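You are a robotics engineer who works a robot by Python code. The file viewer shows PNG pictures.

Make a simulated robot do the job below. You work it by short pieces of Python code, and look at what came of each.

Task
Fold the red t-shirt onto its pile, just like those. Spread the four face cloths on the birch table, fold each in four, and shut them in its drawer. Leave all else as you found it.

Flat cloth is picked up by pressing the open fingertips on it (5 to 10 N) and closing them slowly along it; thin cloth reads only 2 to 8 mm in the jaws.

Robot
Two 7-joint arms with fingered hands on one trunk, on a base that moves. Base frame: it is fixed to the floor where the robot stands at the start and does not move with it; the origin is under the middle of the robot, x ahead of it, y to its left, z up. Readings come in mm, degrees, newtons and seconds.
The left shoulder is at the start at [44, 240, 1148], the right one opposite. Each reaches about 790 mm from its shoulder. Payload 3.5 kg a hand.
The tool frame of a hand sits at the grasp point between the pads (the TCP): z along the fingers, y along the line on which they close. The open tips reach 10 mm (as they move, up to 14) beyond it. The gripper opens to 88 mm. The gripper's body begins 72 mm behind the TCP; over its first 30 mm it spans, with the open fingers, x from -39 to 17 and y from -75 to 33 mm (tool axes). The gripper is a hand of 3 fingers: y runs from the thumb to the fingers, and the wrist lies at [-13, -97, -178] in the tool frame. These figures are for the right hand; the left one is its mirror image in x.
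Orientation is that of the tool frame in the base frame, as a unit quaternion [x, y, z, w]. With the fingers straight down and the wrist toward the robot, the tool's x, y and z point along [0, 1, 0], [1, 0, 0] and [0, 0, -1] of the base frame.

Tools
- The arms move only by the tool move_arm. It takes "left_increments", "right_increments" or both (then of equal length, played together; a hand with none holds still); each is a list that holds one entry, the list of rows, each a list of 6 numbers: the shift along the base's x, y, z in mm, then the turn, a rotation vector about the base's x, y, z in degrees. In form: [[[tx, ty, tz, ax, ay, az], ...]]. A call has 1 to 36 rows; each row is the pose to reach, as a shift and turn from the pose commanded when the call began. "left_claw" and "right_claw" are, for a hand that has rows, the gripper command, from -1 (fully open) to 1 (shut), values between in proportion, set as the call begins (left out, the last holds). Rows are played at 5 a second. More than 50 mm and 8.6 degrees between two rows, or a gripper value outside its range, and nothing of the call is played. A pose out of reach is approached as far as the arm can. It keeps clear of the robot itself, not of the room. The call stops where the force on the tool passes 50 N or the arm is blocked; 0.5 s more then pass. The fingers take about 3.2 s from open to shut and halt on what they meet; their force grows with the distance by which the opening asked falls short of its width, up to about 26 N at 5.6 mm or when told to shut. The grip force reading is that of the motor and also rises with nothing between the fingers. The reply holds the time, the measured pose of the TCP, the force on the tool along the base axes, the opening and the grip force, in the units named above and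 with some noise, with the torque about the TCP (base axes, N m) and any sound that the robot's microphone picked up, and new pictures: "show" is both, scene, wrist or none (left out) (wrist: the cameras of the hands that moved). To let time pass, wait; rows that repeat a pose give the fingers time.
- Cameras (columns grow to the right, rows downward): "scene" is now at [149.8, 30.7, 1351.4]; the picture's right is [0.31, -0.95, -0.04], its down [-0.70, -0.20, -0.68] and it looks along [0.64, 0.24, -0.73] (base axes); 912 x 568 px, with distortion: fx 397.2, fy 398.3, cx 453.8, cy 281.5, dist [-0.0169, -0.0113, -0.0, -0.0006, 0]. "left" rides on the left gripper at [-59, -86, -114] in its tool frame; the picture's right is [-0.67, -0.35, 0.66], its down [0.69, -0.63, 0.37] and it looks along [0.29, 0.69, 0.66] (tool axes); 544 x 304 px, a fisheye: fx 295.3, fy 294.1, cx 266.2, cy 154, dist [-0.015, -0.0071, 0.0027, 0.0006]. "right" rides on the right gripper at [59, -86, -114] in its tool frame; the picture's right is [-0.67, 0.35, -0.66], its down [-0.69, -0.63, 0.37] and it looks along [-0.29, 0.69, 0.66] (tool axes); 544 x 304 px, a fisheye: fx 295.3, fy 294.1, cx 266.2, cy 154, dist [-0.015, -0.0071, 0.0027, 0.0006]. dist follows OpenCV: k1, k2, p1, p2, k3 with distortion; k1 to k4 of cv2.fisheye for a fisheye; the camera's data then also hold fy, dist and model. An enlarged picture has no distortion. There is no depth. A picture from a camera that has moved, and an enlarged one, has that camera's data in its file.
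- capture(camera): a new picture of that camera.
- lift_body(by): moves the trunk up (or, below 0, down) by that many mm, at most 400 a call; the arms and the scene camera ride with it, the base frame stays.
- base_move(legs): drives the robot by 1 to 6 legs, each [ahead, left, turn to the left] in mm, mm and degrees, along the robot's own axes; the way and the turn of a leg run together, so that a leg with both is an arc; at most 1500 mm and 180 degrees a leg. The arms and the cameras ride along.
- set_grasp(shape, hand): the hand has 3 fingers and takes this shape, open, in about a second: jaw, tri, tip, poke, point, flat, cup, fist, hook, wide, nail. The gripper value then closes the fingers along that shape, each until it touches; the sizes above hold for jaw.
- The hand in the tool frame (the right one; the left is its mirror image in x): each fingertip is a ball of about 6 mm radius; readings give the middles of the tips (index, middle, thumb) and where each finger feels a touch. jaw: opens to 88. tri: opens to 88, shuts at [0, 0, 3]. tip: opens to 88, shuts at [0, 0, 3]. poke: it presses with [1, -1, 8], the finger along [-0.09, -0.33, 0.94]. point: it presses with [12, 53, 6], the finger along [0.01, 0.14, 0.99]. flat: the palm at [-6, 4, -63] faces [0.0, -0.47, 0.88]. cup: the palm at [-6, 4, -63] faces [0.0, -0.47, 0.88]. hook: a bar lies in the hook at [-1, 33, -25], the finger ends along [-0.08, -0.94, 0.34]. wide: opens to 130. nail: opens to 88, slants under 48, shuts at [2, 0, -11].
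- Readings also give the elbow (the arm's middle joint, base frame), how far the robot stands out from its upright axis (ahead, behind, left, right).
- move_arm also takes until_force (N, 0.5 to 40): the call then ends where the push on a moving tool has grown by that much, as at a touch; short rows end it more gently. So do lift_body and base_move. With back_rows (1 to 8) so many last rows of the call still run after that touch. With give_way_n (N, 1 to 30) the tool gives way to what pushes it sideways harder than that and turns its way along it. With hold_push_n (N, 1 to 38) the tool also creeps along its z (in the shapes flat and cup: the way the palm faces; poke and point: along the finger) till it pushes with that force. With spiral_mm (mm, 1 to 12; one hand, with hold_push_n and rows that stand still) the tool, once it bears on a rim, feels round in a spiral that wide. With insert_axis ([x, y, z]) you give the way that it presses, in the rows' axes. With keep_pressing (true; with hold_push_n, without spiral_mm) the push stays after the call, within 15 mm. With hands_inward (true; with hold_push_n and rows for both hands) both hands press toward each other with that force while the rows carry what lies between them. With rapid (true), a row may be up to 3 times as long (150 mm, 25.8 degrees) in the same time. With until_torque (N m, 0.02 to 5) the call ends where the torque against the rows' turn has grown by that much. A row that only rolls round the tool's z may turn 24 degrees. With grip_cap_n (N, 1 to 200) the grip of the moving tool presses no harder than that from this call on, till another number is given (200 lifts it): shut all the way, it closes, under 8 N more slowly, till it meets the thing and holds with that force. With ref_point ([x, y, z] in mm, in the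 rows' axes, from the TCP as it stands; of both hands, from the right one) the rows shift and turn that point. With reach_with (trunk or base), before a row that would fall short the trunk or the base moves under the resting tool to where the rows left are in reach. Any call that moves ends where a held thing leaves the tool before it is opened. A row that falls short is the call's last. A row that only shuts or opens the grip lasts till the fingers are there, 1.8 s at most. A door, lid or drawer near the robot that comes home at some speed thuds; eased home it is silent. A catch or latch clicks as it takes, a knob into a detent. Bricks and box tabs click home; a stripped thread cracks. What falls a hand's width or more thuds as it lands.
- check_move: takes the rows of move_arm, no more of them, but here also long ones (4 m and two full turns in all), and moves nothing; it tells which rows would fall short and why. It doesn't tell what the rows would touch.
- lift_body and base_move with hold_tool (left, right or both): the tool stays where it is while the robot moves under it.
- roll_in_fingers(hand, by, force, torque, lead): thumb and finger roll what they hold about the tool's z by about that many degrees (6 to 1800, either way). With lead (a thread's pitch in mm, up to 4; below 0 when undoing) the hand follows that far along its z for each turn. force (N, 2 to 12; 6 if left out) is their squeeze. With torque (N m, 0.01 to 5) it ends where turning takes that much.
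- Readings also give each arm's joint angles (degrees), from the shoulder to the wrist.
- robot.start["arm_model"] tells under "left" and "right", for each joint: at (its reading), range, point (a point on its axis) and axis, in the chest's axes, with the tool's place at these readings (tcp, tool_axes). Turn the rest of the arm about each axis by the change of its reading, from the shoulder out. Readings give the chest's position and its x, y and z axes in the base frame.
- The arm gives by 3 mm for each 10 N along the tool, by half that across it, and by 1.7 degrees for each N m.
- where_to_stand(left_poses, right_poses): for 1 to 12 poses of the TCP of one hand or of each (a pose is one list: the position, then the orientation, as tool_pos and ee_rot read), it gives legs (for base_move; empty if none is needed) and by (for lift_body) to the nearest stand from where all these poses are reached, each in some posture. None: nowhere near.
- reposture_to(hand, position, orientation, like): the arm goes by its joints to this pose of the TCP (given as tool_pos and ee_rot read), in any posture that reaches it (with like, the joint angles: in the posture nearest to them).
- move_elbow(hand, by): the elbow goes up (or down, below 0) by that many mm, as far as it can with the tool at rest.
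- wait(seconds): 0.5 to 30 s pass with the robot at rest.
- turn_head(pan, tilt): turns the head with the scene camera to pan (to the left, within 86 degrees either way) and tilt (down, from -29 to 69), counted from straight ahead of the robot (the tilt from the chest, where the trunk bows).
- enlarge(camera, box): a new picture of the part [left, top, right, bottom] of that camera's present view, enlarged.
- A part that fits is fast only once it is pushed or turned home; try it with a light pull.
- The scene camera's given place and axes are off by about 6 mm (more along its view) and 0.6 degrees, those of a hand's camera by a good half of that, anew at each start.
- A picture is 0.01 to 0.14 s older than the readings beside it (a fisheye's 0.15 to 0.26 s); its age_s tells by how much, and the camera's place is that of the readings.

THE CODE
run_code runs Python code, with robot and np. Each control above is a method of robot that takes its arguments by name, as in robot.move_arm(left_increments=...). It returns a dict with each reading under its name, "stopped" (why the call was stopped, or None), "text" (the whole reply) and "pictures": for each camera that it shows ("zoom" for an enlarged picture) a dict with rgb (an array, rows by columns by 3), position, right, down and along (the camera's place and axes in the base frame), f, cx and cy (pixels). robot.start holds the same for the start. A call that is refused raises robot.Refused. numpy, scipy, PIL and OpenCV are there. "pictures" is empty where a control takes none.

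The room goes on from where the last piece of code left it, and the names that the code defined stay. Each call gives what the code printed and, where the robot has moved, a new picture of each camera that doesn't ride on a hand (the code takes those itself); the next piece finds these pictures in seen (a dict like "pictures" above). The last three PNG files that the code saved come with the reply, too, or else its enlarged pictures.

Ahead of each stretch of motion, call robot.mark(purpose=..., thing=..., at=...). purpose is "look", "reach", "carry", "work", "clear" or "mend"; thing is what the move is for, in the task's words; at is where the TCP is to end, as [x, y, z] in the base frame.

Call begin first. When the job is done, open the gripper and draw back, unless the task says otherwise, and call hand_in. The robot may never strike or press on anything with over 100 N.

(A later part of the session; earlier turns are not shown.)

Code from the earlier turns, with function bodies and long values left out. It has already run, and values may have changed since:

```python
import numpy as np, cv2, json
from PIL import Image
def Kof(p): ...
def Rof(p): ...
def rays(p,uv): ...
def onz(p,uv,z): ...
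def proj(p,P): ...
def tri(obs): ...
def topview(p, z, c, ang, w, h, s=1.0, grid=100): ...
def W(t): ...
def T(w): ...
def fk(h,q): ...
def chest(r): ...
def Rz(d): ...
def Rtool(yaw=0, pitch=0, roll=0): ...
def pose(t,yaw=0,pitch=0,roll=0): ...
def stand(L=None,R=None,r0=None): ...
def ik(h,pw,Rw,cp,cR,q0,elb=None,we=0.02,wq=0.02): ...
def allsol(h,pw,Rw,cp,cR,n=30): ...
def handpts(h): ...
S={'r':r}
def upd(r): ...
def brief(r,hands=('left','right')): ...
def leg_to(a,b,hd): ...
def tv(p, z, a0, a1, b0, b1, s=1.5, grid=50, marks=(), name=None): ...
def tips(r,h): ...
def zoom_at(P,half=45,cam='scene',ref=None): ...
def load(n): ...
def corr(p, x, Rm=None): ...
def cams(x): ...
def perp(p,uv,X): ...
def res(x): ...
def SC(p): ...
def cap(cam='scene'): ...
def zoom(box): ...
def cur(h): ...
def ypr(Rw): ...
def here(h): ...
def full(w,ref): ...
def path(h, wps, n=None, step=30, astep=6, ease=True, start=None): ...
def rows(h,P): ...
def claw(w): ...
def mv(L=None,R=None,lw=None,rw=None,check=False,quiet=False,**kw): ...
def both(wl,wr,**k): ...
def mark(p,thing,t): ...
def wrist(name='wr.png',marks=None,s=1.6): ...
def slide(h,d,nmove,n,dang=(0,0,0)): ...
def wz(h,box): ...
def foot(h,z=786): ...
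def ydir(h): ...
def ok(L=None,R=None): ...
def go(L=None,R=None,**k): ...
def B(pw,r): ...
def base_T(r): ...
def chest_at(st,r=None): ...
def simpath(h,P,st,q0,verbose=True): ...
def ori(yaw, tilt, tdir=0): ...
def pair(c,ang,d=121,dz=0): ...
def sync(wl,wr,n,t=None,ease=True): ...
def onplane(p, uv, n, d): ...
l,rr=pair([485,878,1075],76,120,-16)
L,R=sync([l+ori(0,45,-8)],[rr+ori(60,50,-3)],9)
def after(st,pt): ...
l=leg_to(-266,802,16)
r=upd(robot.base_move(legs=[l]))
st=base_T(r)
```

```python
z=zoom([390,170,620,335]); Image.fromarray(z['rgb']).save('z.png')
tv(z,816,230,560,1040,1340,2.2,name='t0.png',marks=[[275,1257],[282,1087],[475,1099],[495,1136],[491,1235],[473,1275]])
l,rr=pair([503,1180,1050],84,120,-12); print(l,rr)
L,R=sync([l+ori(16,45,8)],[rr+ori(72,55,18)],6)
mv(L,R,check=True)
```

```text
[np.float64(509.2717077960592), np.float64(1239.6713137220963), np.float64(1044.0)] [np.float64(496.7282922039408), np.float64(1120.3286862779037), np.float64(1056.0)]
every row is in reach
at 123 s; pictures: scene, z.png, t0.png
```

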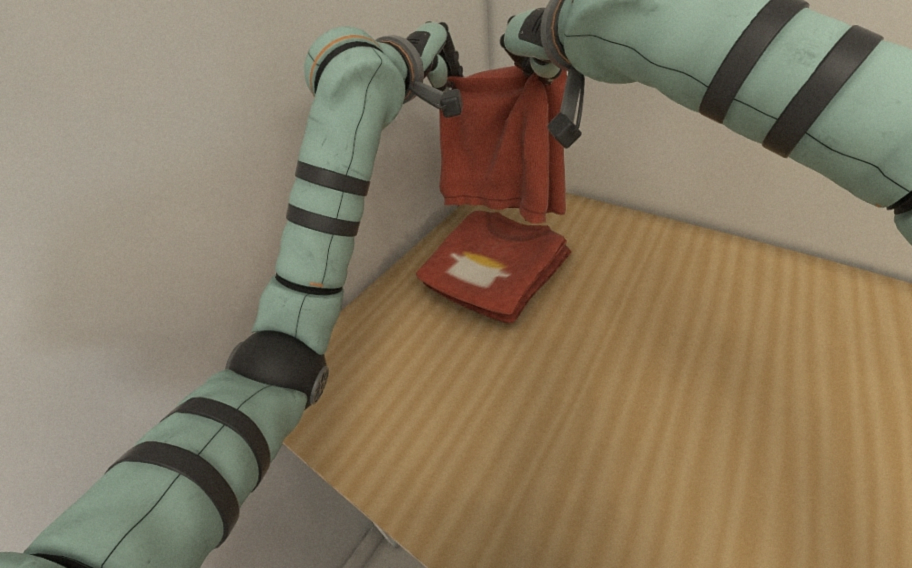

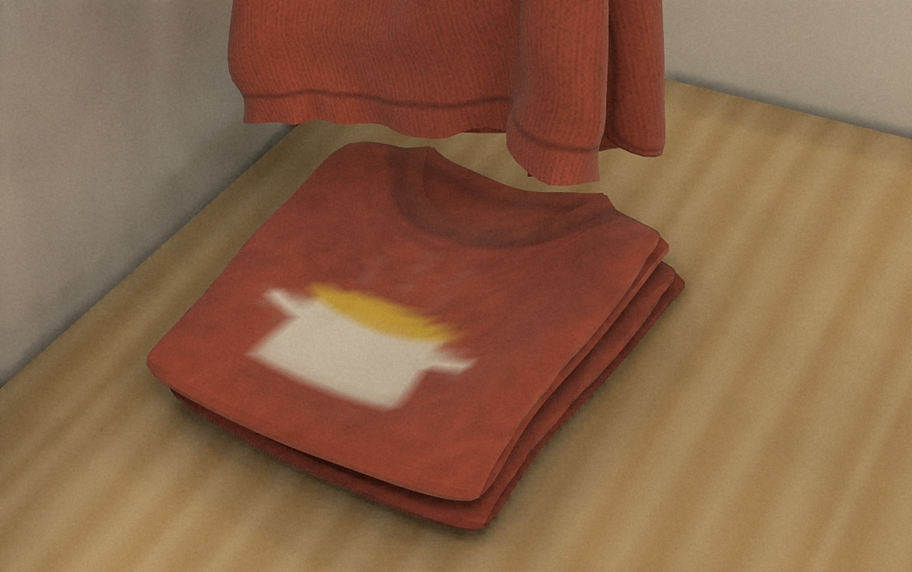

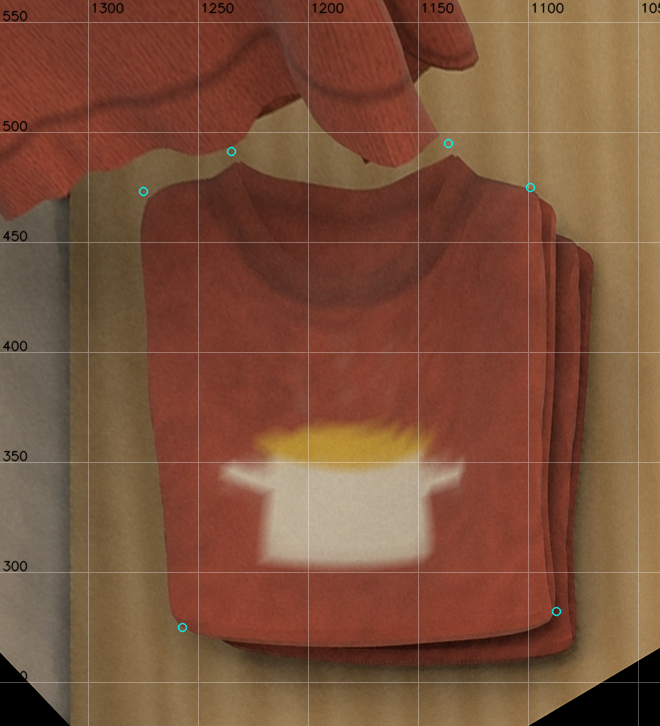

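```python
keys=[([470,1181,1068],88,-14,ori(16,45,8),ori(74,53,16)),
      ([503,1180,1046],84,-12,ori(16,45,8),ori(73,55,18)),
      ([494,1180,1020],84,-8,ori(16,45,8),ori(73,55,18)),
      ([460,1180,985],84,-4,ori(16,40,8),ori(76,52,14))]
wl=[];wr=[]
for c,ang,dz,ol,orr in keys:
    l,rr=pair(c,ang,121,dz); wl.append(l+ol); wr.append(rr+orr)
L,R=sync(wl,wr,16,t=[0,4.5,9,12,15])
r=go(L,R)
z=zoom([360,100,640,335]); Image.fromarray(z['rgb']).save('z.png')
w=wrist()
```

```text
t 127.2 stopped None
left T [ 465.8 1240.3  982.9] F [-0.3  1.2  0.9] w 0.0 gf 25.5 q [ 74.  25.   0.  69.  27. -58.  32.] elb [  26. 1187.  916.]
right T [ 454.  1120.2  986.9] F [0.7 0.4 0. ] w 0.0 gf 25.5 q [106.  19. -65.  51.  47. -36.  10.] elb [ 187.  733. 1046.]
base [-269.  800.    0.] 15.8 chest [-209.  819. 1039.] out [840.0, 260.0, 350.0, 300.0]
  > ["left joints allow a turn about the tool's z of: [70.0, -90.0]", "right joints allow a turn about the tool's z of: [70.0, -10.0]"]
at 128 s; pictures: scene, z.png, wr.png
```

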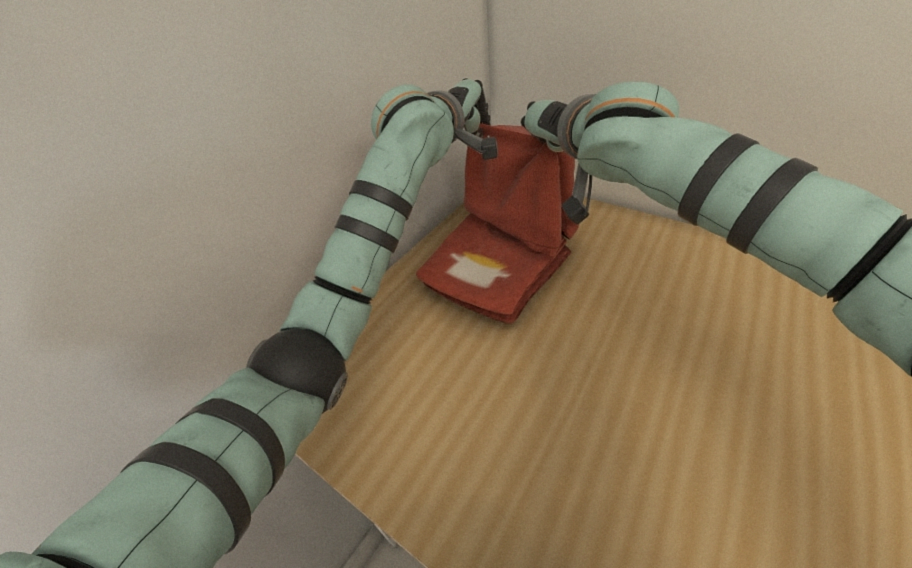

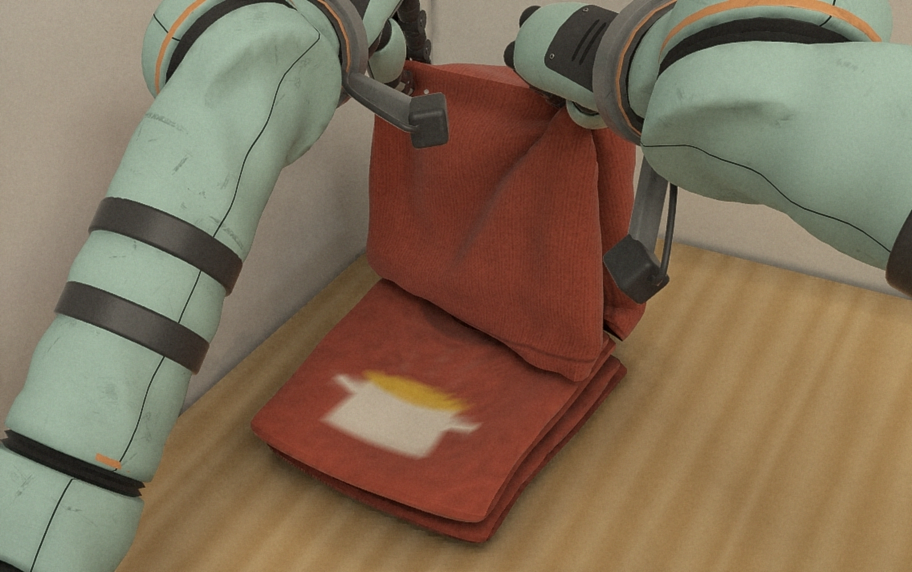

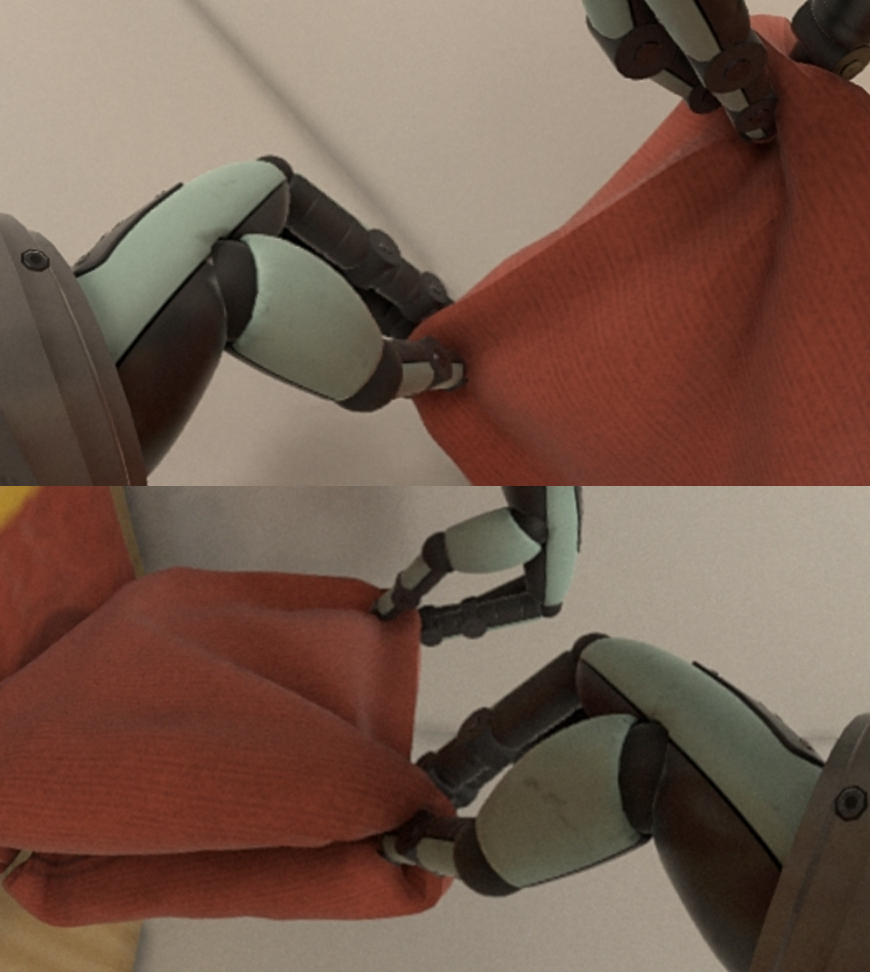

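```python
z=zoom([440,170,620,290]); Image.fromarray(z['rgb']).save('z.png')
tv(z,818,330,600,1040,1340,2.4,name='t0.png')
a=wz('right',[0,100,200,304]); Image.fromarray(a['rgb']).save('a.png')
```

```text
at 128 s; pictures: z.png, t0.png, a.png
```

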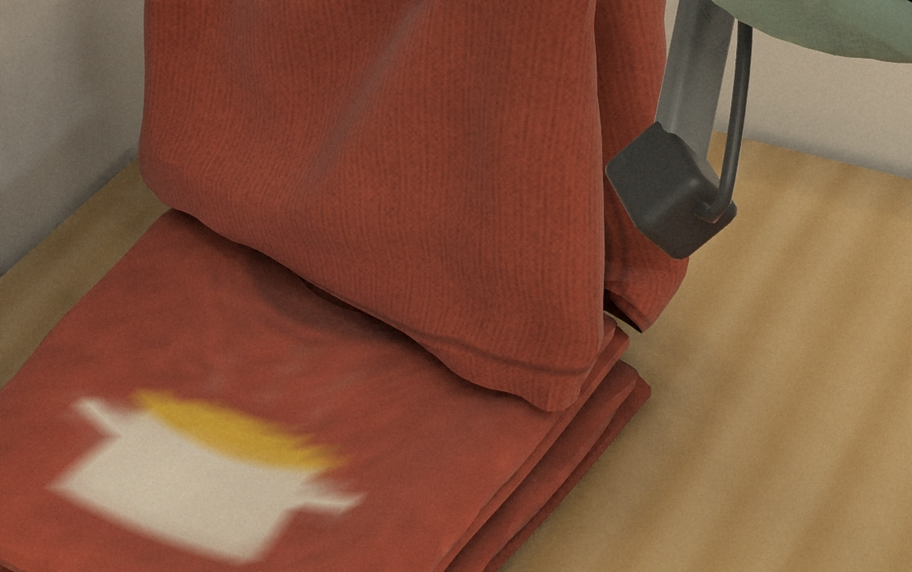

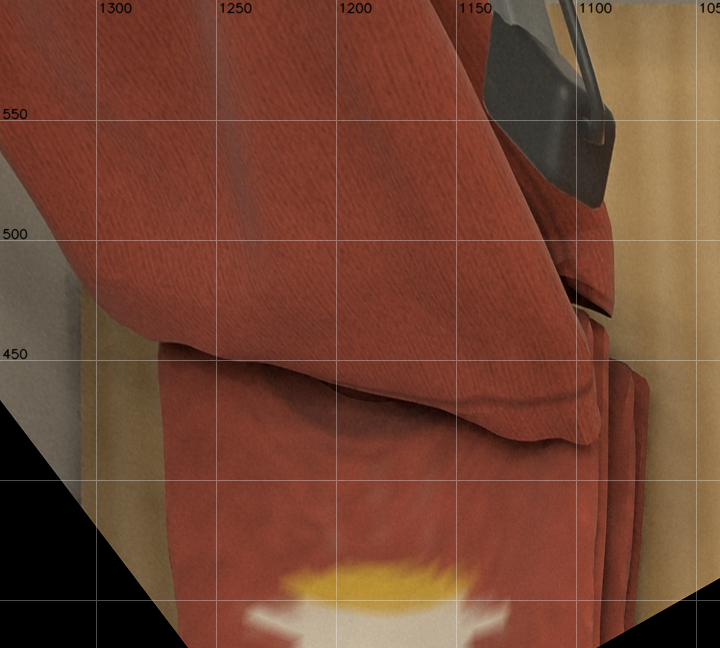

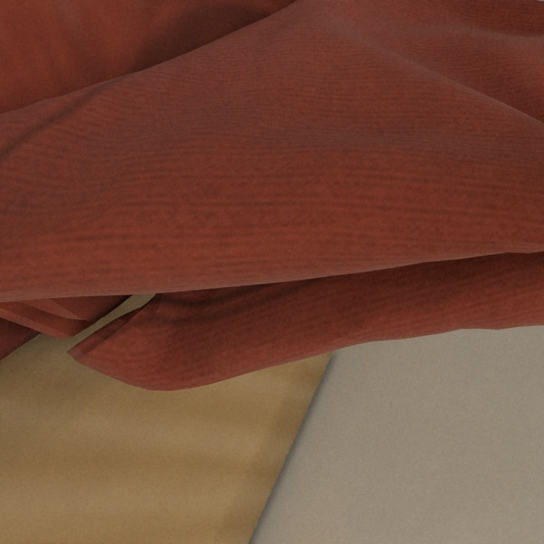

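```python
for k,(u1,u2) in {'shoulder corner':((68,352),(641,332)),'belly':((160,390),(688,265))}.items():
    X,e=tri([(a,u1),(z,u2)]); print(k,T(X).round(),np.round(e,1))
b=wz('left',[380,100,544,304]); Image.fromarray(b['rgb']).save('b.png')
a2=wz('right',[0,180,110,300]); Image.fromarray(a2['rgb']).save('a.png')
```

```text
shoulder corner [ 466. 1083.  821.] [1.7 1.7]
belly [ 471. 1073.  849.] [0.9 0.9]
at 128 s; pictures: b.png, a.png
```

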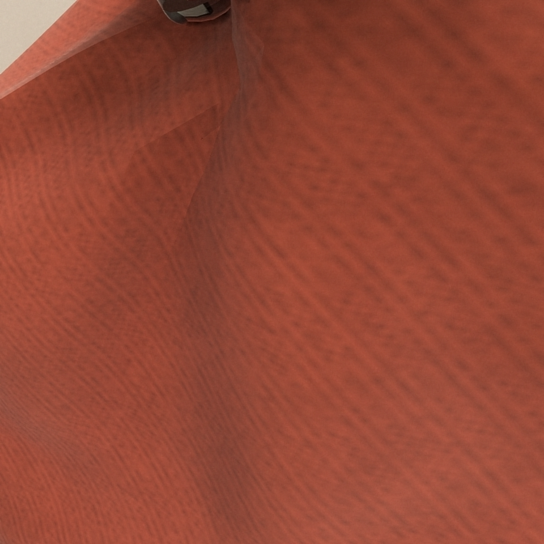

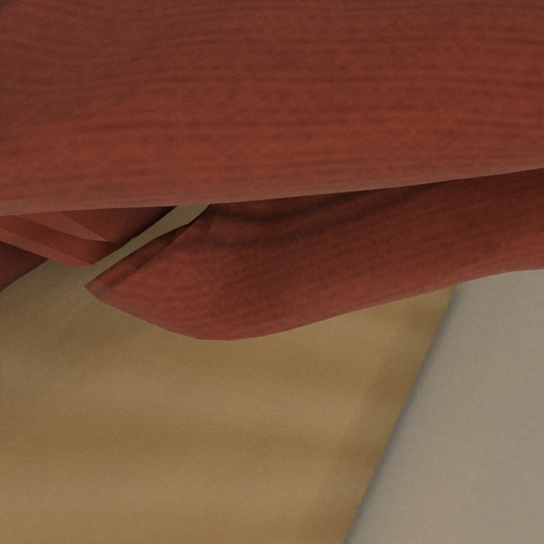

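```python
for tilt,aR in ((75,505),(75,512),(70,512),(80,515),(70,520)):
    keys=[[[492,1240,1030]+ori(16,45,8),[484,1120,1034]+ori(76,62,14)],
          [[512,1240,1030]+ori(16,48,8),[aR,1119,1034]+ori(76,tilt,14)],
          [[510,1240,996]+ori(16,48,8),[aR-2,1119,996]+ori(76,tilt,14)]]
    L,R=sync([k[0] for k in keys],[k[1] for k in keys],12,t=[0,4,8,12])
    print(tilt,aR); mv(L,R,check=True)
```

```text
75 505
every row is in reach
75 512
every row is in reach
70 512
every row is in reach
80 515
every row is in reach
70 520
every row is in reach
at 128 s; pictures: scene
```

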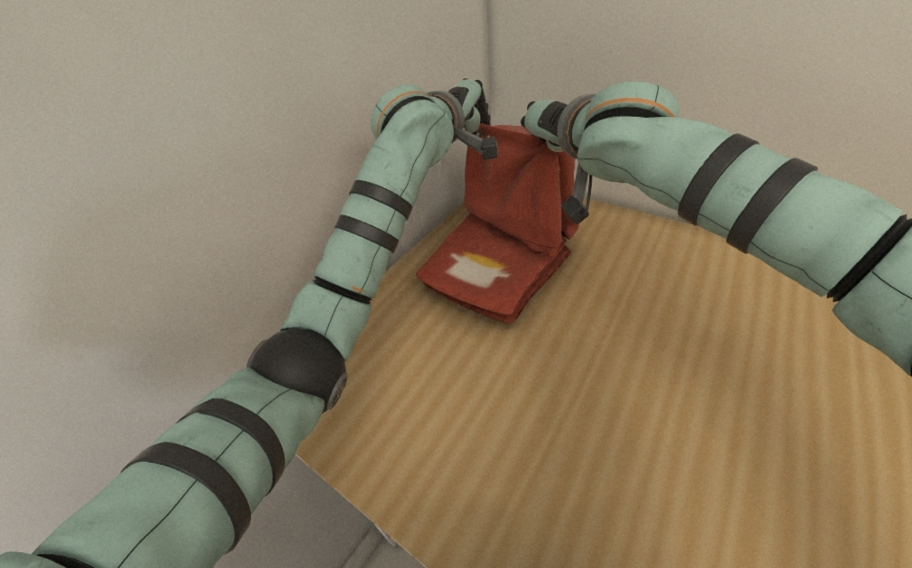

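```python
mark('mend','the folded red t-shirt (hem landed short on the pile)',[518,1120,1020])
L,R=sync([[485,1240,1022]+ori(16,45,8),[508,1241,1018]+ori(16,48,8)],[[480,1120,1028]+ori(76,64,14),[518,1120,1022]+ori(76,76,14)],9,t=[0,4,8])
r=go(L,R)
z=zoom([440,140,620,280]); Image.fromarray(z['rgb']).save('z.png')
a=wz('right',[0,60,260,304]); Image.fromarray(a['rgb']).save('a.png')
tv(z,825,330,600,1040,1340,2.4,name='t0.png');
```

```text
t 131.4 stopped None
left T [ 507.4 1241.4 1018.8] F [1.1 1.6 1.6] w 0.0 gf 25.9 q [ 82.  24.  -2.  55.  21. -41.  29.] elb [  46. 1176.  954.]
right T [ 519.9 1121.4 1021.3] F [0.  3.4 0.3] w 0.0 gf 26.1 q [102.   6. -38.  23. -15.  -4.  10.] elb [ 157.  784. 1022.]
base [-269.  800.    0.] 15.8 chest [-209.  819. 1039.] out [880.0, 260.0, 340.0, 310.0]
  > ["left joints allow a turn about the tool's z of: [20.0, -60.0]", "right joints allow a turn about the tool's z of: [0.0, 0.0]"]
at 132 s; pictures: scene, z.png, a.png, t0.png
```

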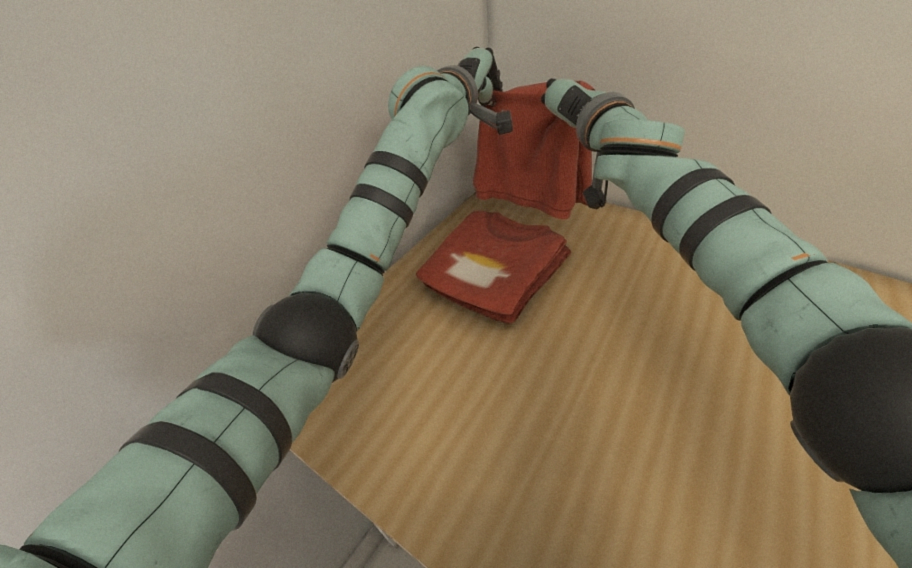

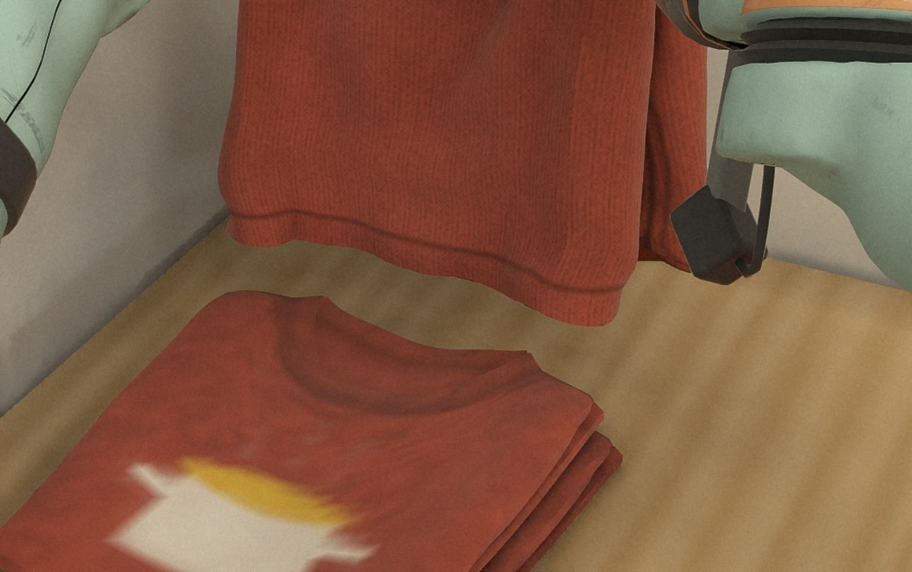

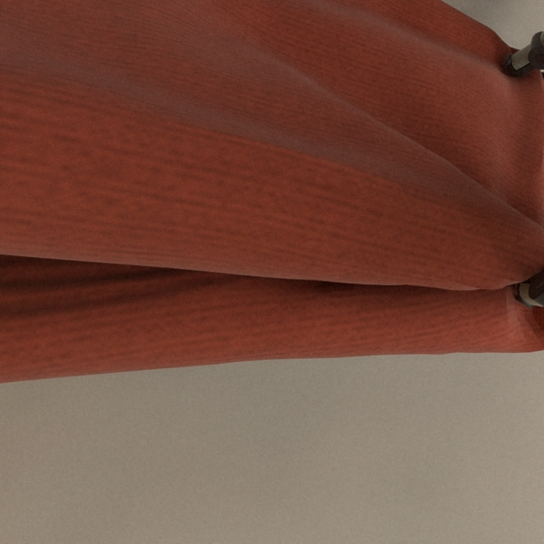

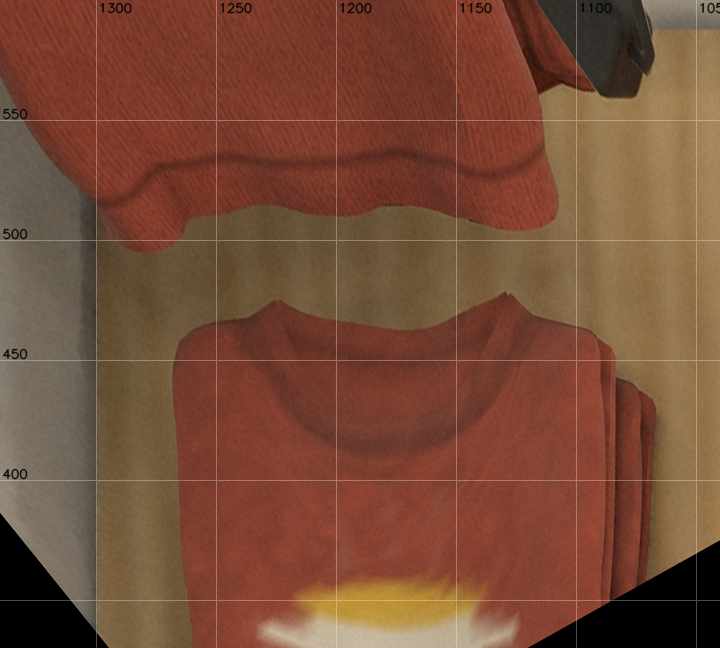

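```python
mark('carry','the folded red t-shirt',[284,1240,843])
L,R=sync([[497,1239,988]+ori(16,44,8),[463,1239,966]+ori(16,38,8),[400,1239,918]+ori(15,26,8)],[[507,1118,991]+ori(76,68,14),[470,1118,968]+ori(78,60,12),[402,1118,920]+ori(80,50,10)],12,t=[0,3.2,6.5,11])
r=go(L,R)
z=zoom([380,140,620,335]); Image.fromarray(z['rgb']).save('z.png')
st=base_T(r)
simpath('left',np.array([[335,1239,868]+ori(14,12,8),[284,1239,843]+ori(12,0,8)]),st,r['left_joint angles']);
```

```text
t 134.7 stopped None
left T [ 399.2 1238.   917.9] F [-0.1  0.8 -0.1] w 0.0 gf 26.1 q [ 65.  25.   3.  83.  38. -80.  35.] elb [  -5. 1195.  874.]
right T [ 399.2 1115.9  921. ] F [ 1.6  1.7 -0.9] w 0.0 gf 26.3 q [101.  22. -71.  67.  42. -46.  24.] elb [ 195.  715. 1025.]
base [-269.  800.    0.] 15.8 chest [-209.  819. 1039.] out [780.0, 260.0, 370.0, 300.0]
  > ["left joints allow a turn about the tool's z of: [90.0, -110.0]", "right joints allow a turn about the tool's z of: [80.0, -50.0]"]
left [ 335. 1239.  868.   14.   12.   -1.] err 0.0 0.0 q [  59.   24.    6.   90.   49. -101.   40.] elb [ -25. 1198.  849.] wrist [ 203. 1223. 1022.]
left [ 284. 1239.  843.   12.   -0.    0.] err 0.0 0.0 q [  56.   24.    8.   94.   61. -121.   46.] elb [ -34. 1198.  840.] wrist [ 187. 1231. 1021.]
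at 135 s; pictures: scene, z.png
```

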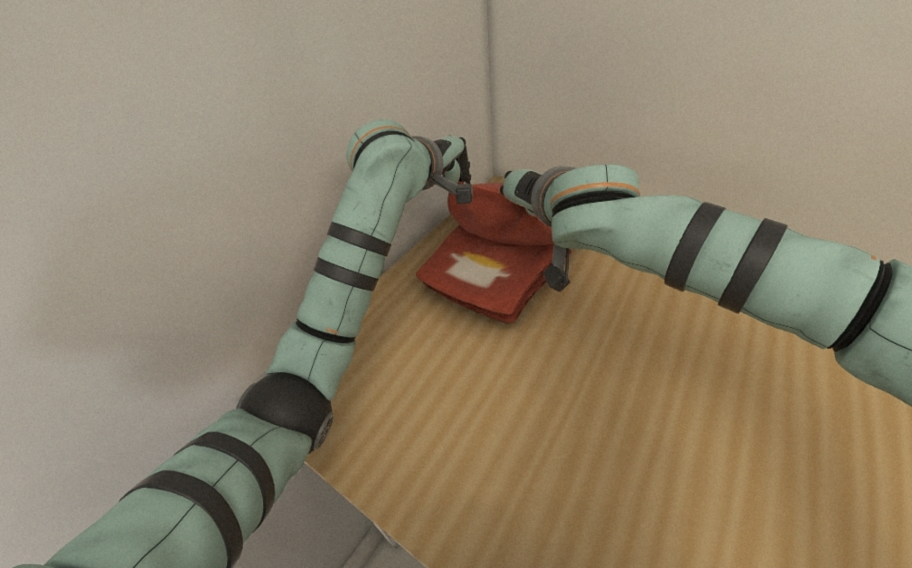

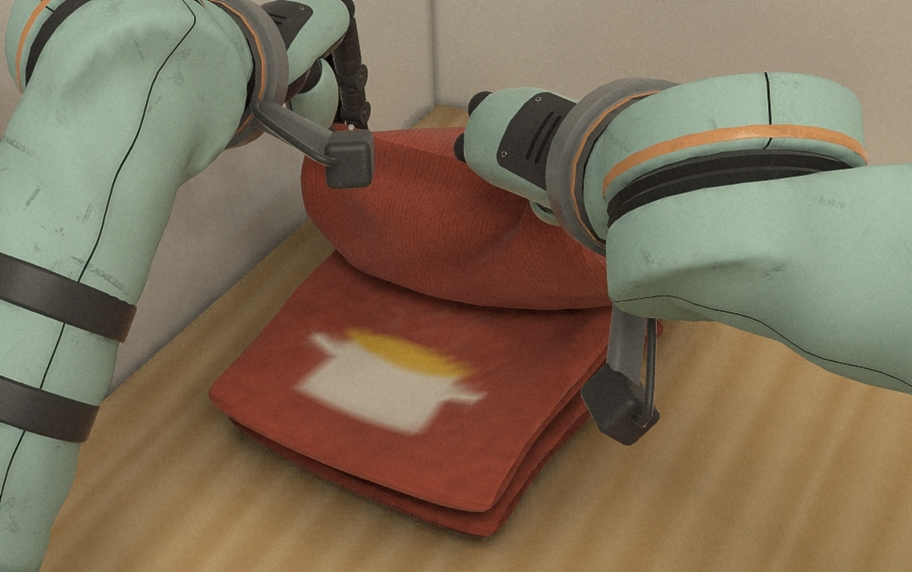

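```python
r=upd(robot.move_elbow(hand='left',by=24)); brief(r,['left'])
out=simpath('left',np.array([[335,1239,870]+ori(14,14,8),[286,1239,846]+ori(12,6,8)]),base_T(r),r['left_joint angles'])
e=out[-1][3]; assert e[1]<1275 and e[2]>850
L,R=sync([[340,1239,872]+ori(14,14,8),[288,1239,848]+ori(12,6,8)],[[340,1118,876]+ori(84,42,6),[286,1118,850]+ori(86,36,4)],8,t=[0,4,7.5])
r=go(L,R)
z=zoom([380,160,620,340]); Image.fromarray(z['rgb']).save('z.png')
w=wrist()
```

```text
t 135.6 stopped None
left T [ 399.3 1238.8  917.5] F [0.1 0.9 0.8] w 0.0 gf 25.9 q [ 65.  35. -10.  83.  44. -76.  45.] elb [ -18. 1236.  897.]
base [-269.  800.    0.] 15.8 chest [-209.  819. 1039.] out [780.0, 260.0, 420.0, 300.0]
left [ 335. 1239.  870.   14.   14.   -1.] err 0.0 0.0 q [ 58.  39.  -9.  92.  56. -91.  50.] elb [ -49. 1254.  876.] wrist [ 198. 1222. 1019.]
left [ 286. 1239.  846.   12.    6.   -0.] err 0.0 0.0 q [  53.   42.   -8.   98.   66. -101.   54.] elb [ -75. 1269.  870.] wrist [ 171. 1229. 1013.]
t 137.7 stopped None
left T [ 288.  1238.2  848.1] F [ 1.3 -1.6  2.1] w 0.0 gf 26.5 q [  54.   41.   -7.   98.   66. -103.   53.] elb [ -73. 1264.  867.]
right T [ 286.1 1117.5  849.3] F [-0.2  2.1  0.7] w 0.0 gf 26.3 q [100.  19. -74.  80.  56. -64.  32.] elb [ 189.  725. 1010.]
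base [-269.  800.    0.] 15.8 chest [-209.  819. 1039.] out [690.0, 260.0, 470.0, 300.0]
  > ["left joints allow a turn about the tool's z of: [120.0, -90.0]", "right joints allow a turn about the tool's z of: [90.0, -70.0]"]
at 138 s; pictures: scene, z.png, wr.png
```

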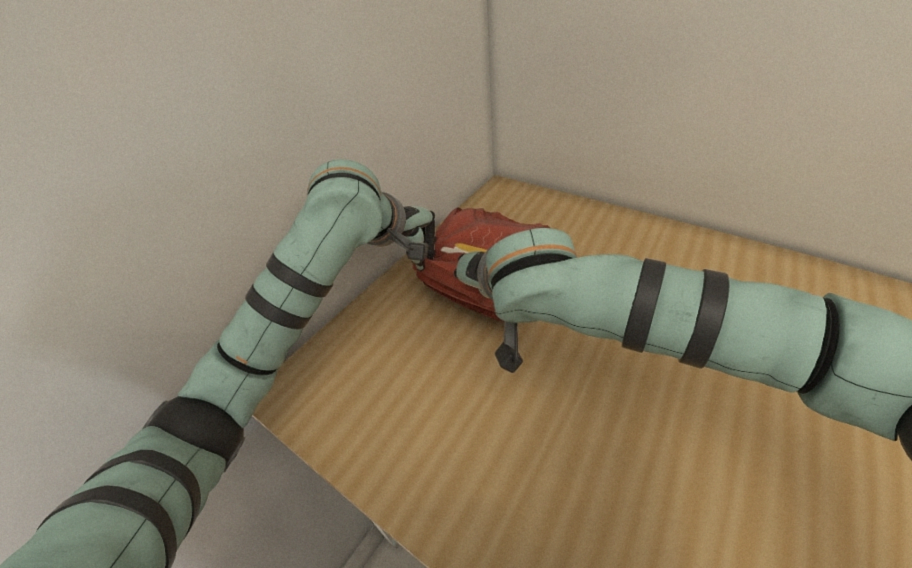

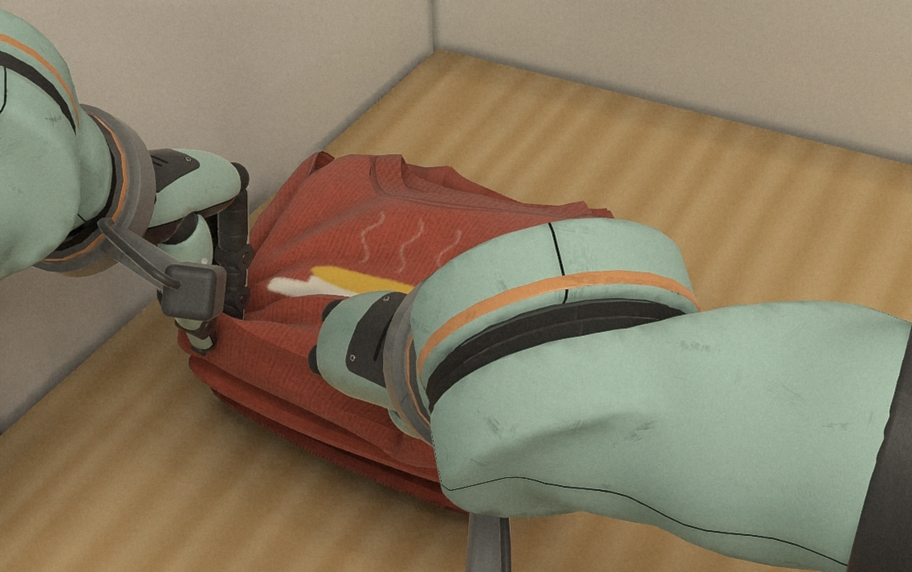

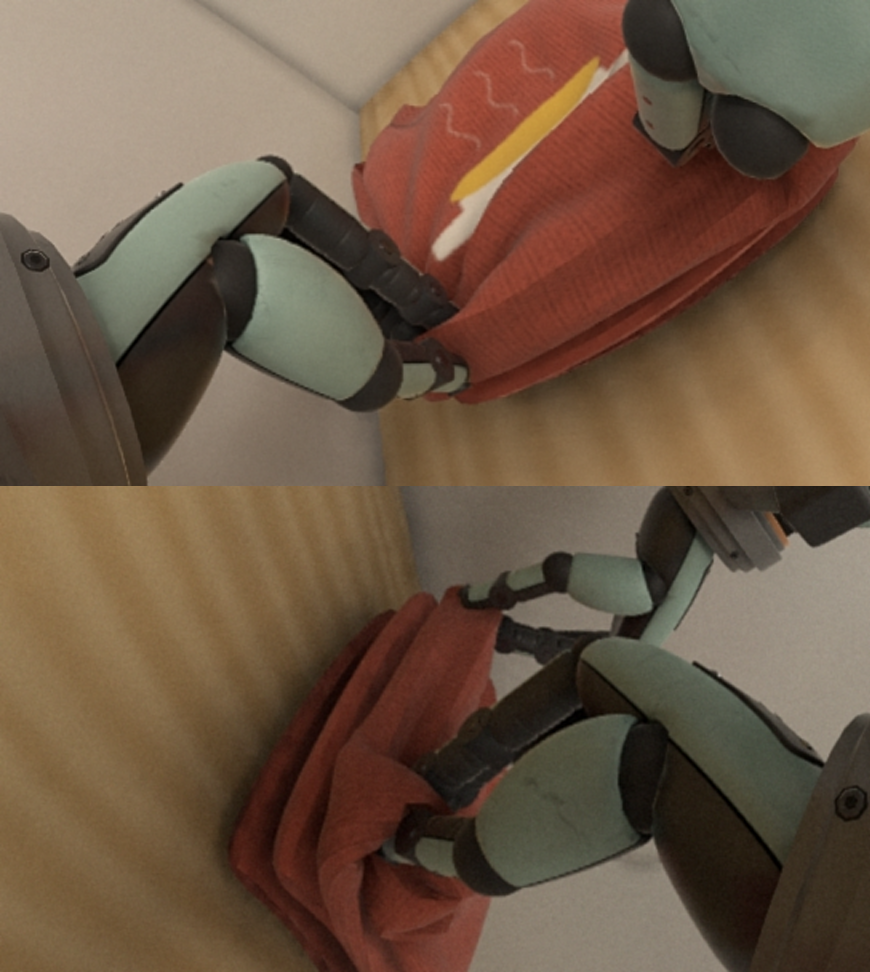

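```python
tv(z,835,230,560,1040,1340,2.2,name='t0.png',marks=[[275,1257],[282,1087],[475,1099],[495,1136],[491,1235],[473,1275]])
tv(w['left'],835,230,560,1040,1340,2.2,name='t1.png',marks=[[275,1257],[282,1087],[475,1099],[495,1136],[491,1235],[473,1275]]);
```

```text
at 138 s; pictures: t0.png, t1.png
```

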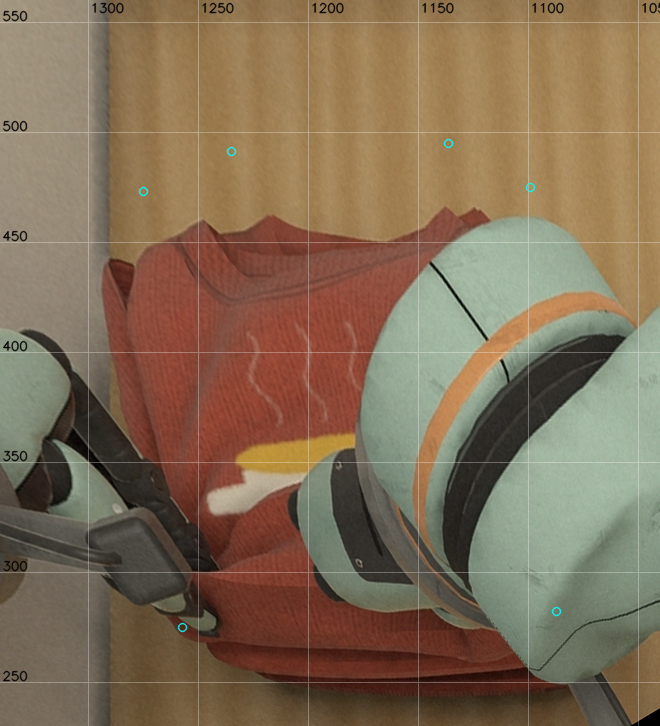

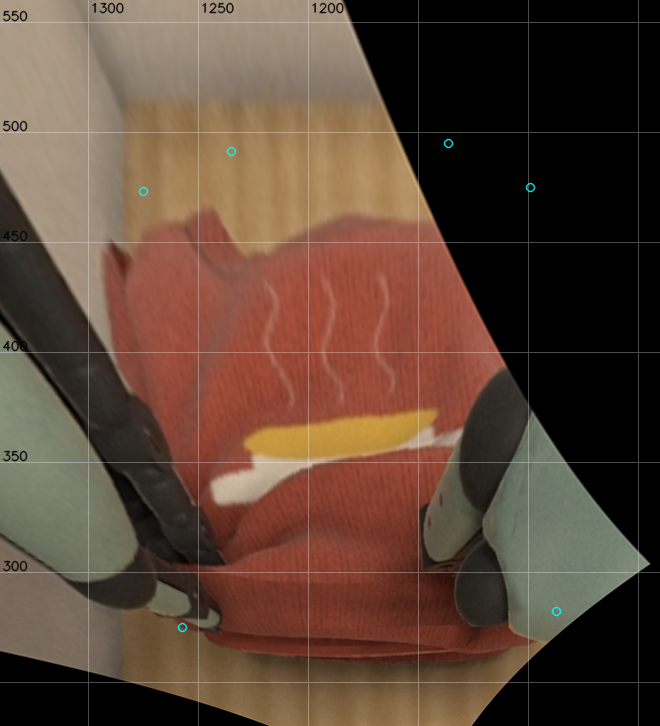

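```python
mark('clear','the folded red t-shirt',[255,1230,915])
hl,hr=here('left'),here('right')
L=np.vstack([slide('left',[-8,0,2],5,5),path('left',[[270,1236,870]+ori(12,4,8),[270,1228,915]+ori(12,4,8)],n=6,start=hl+[-8,0,2,0,0,0])])
R=np.vstack([slide('right',[0,-6,2],5,5),path('right',[[272,1108,872]+ori(86,36,4),[245,1080,915]+ori(80,30,4)],n=6,start=hr+[0,-6,2,0,0,0])])
o=simpath('left',L[4::3],base_T(S['r']),S['r']['left_joint angles'])
assert max(x[3][1] for x in o)<1278
r=go(L,R,lw=32,rw=36)
z=zoom([380,160,620,340]); Image.fromarray(z['rgb']).save('z.png')
w=wrist()
```

```text
left [ 280. 1238.  850.   12.    6.   -0.] err 0.0 0.0 q [  52.   41.   -6.  100.   67. -103.   53.] elb [ -77. 1267.  865.] wrist [ 164. 1229. 1017.]
left [ 270. 1234.  881.   12.    4.   -0.] err 0.0 0.0 q [  56.   44.   -6.  101.   74. -112.   60.] elb [ -68. 1275.  884.] wrist [ 161. 1225. 1052.]
left [ 270. 1228.  915.   12.    4.   -0.] err 0.0 0.0 q [  61.   45.   -7.  102.   80. -118.   65.] elb [ -55. 1278.  905.] wrist [ 161. 1219. 1086.]
Traceback (most recent call last):
  File "code76", line 7, in <module>
    assert max(x[3][1] for x in o)<1278
           ^^^^^^^^^^^^^^^^^^^^^^^^^^^^
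AssertionError
at 138 s; pictures: none, as the robot has not moved
```

```python
L=np.vstack([slide('left',[-8,0,2],5,5),path('left',[[272,1230,872]+ori(12,4,8),[285,1200,915]+ori(12,4,8)],n=6,start=hl+[-8,0,2,0,0,0])])
R=np.vstack([slide('right',[0,-6,2],5,5),path('right',[[272,1105,872]+ori(86,36,4),[235,1030,915]+ori(78,30,4)],n=6,start=hr+[0,-6,2,0,0,0])])
o=simpath('left',L[4::3],base_T(S['r']),S['r']['left_joint angles'])
assert max(x[3][1] for x in o)<1278
r=go(L,R,lw=32,rw=36)
z=zoom([380,160,620,340]); Image.fromarray(z['rgb']).save('z.png')
w=wrist()
```

```text
left [ 280. 1238.  850.   12.    6.   -0.] err 0.0 0.0 q [  52.   41.   -6.  100.   67. -103.   53.] elb [ -77. 1267.  865.] wrist [ 164. 1229. 1017.]
left [ 273. 1223.  884.   12.    4.   -0.] err 0.0 0.0 q [  57.   43.   -7.  102.   74. -113.   62.] elb [ -62. 1271.  886.] wrist [ 163. 1214. 1055.]
left [ 285. 1200.  915.   12.    4.   -0.] err 0.0 0.0 q [  64.   42.  -10.  101.   77. -119.   68.] elb [ -36. 1263.  905.] wrist [ 176. 1191. 1086.]
t 143.9 stopped None
left T [ 285.6 1200.5  915.1] F [-0.1 -0.2 -0.5] w 32.9 gf 0.1 q [  64.   42.  -10.  101.   78. -120.   69.] elb [ -37. 1263.  907.]
right T [ 234.9 1029.8  915.5] F [ 0.1  0.9 -0.6] w 36.9 gf 0.1 q [101.  36. -69. 110.  66. -82.  54.] elb [ 212.  647. 1047.]
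base [-269.  800.    0.] 15.8 chest [-209.  819. 1039.] out [690.0, 260.0, 460.0, 330.0]
  > ["left joints allow a turn about the tool's z of: [120.0, -60.0]", "right joints allow a turn about the tool's z of: [70.0, -140.0]"]
at 144 s; pictures: scene, z.png, wr.png
```

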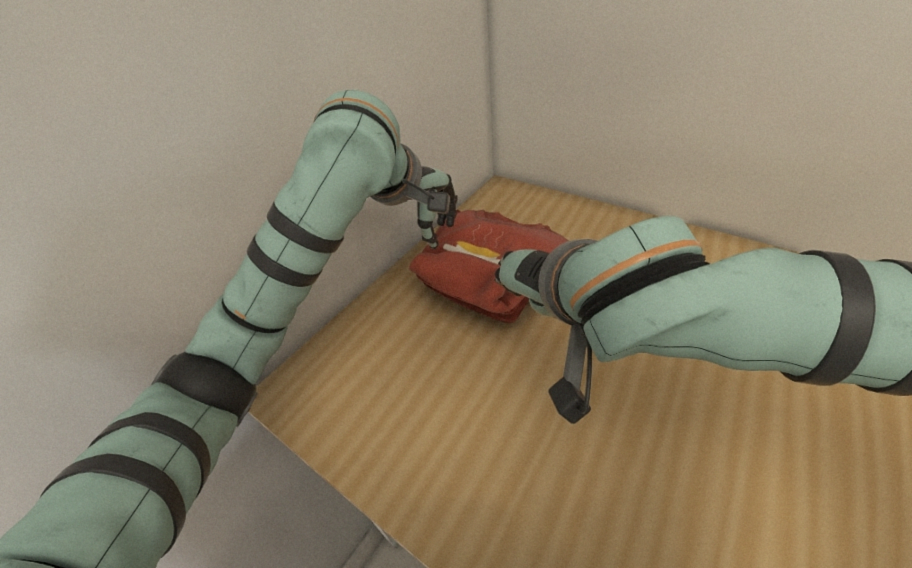

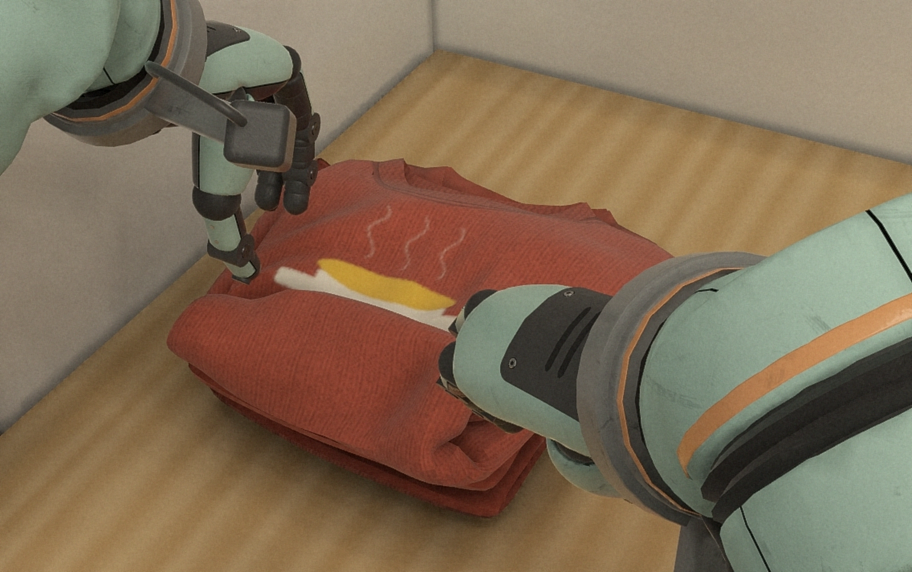

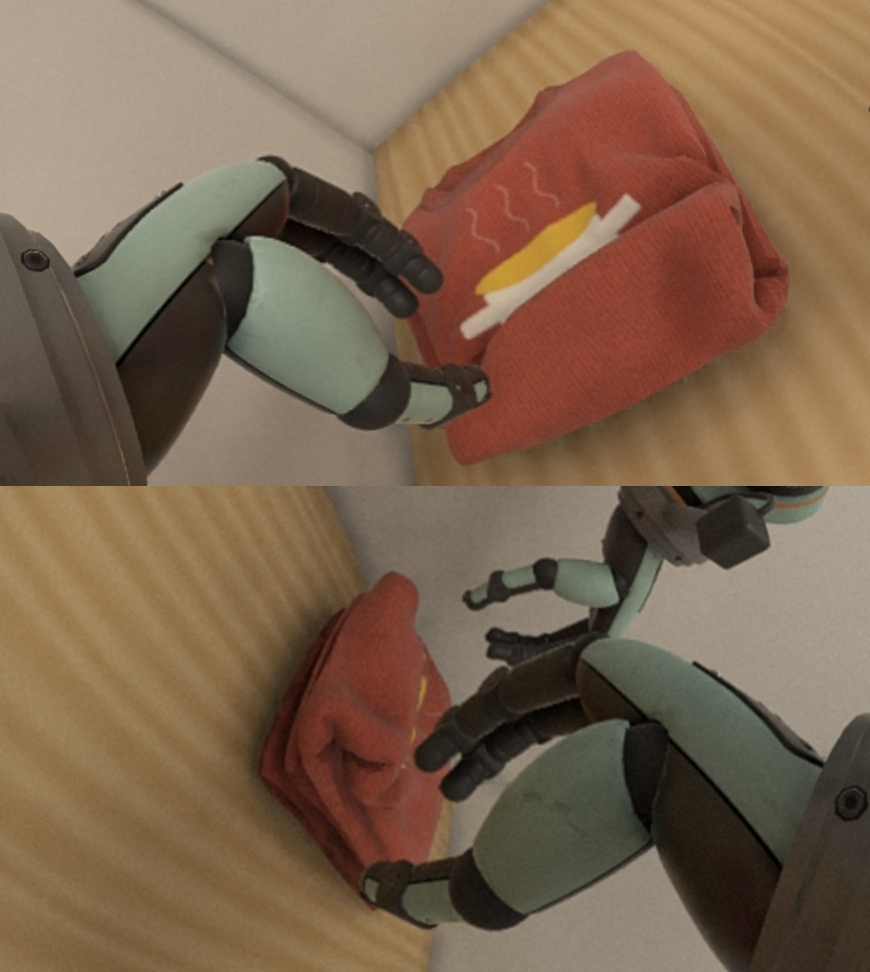

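```python
z=zoom([400,195,590,330]); Image.fromarray(z['rgb']).save('z.png')
a=wz('left',[240,20,510,300]); Image.fromarray(a['rgb']).save('a.png')
b=wz('right',[150,45,310,270]); Image.fromarray(b['rgb']).save('b.png')
```

```text
at 144 s; pictures: z.png, a.png, b.png
```

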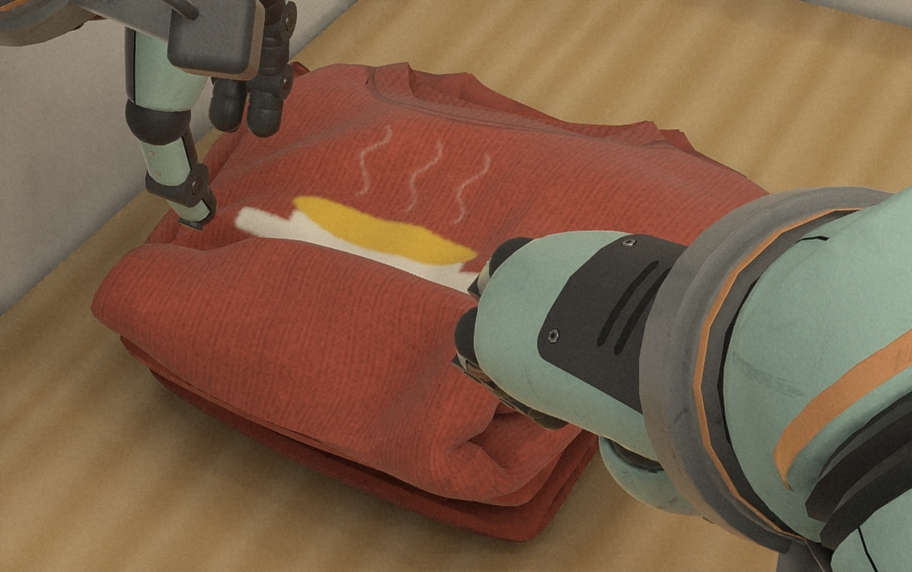

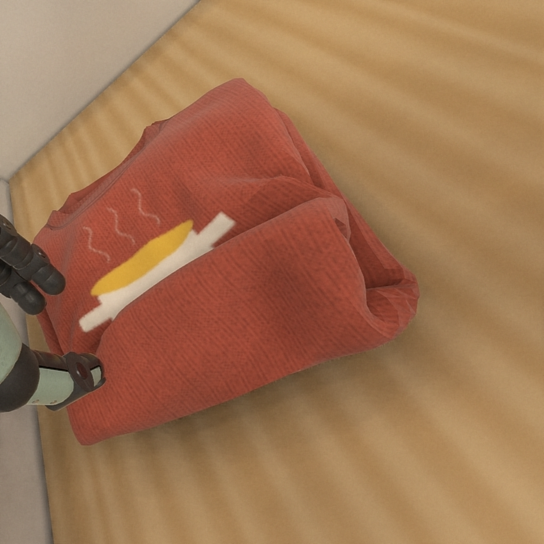

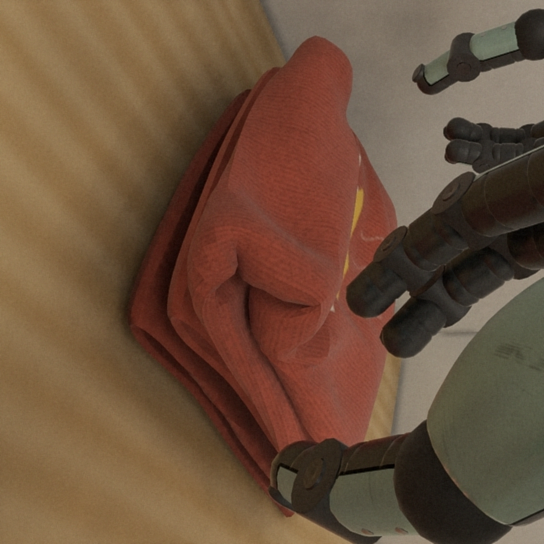

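```python
pts={'near left':[(z,(93,308)),(a,(83,443)),(b,(315,37))],'handle L':[(z,(237,215)),(a,(81,322))],'yellow R':[(z,(477,254)),(a,(191,221))],'yellow L':[(z,(294,200)),(a,(91,291))],
'collar L':[(z,(408,64)),(a,(52,212))],'collar R':[(z,(651,122)),(a,(152,123))],'near right':[(z,(500,503)),(a,(418,290)),(b,(190,285))],'cuff R top':[(a,(343,200)),(b,(325,312))],'steam':[(z,(440,143)),(a,(110,209))]}
for k,o in pts.items():
    X,e=tri(o); print(k,T(X).round(),np.round(e,1))
tv(a,838,200,540,1020,1340,2.2,name='t1.png',marks=[[275,1257],[282,1087],[475,1099],[495,1136],[491,1235],[473,1275]]);
```

```text
near left [ 262. 1253.  845.] [0.7 2.  1.6]
handle L [ 332. 1238.  843.] [2.3 2.3]
yellow R [ 347. 1145.  851.] [0.4 0.4]
yellow L [ 344. 1220.  850.] [1.7 1.7]
collar L [ 460. 1246.  832.] [0.3 0.3]
collar R [ 462. 1135.  836.] [0.4 0.4]
near right [ 268. 1090.  830.] [2.8 3.8 1.9]
cuff R top [ 293. 1094.  877.] [1.9 1.9]
steam [ 384. 1183.  862.] [0.1 0.1]
at 144 s; pictures: t1.png
```

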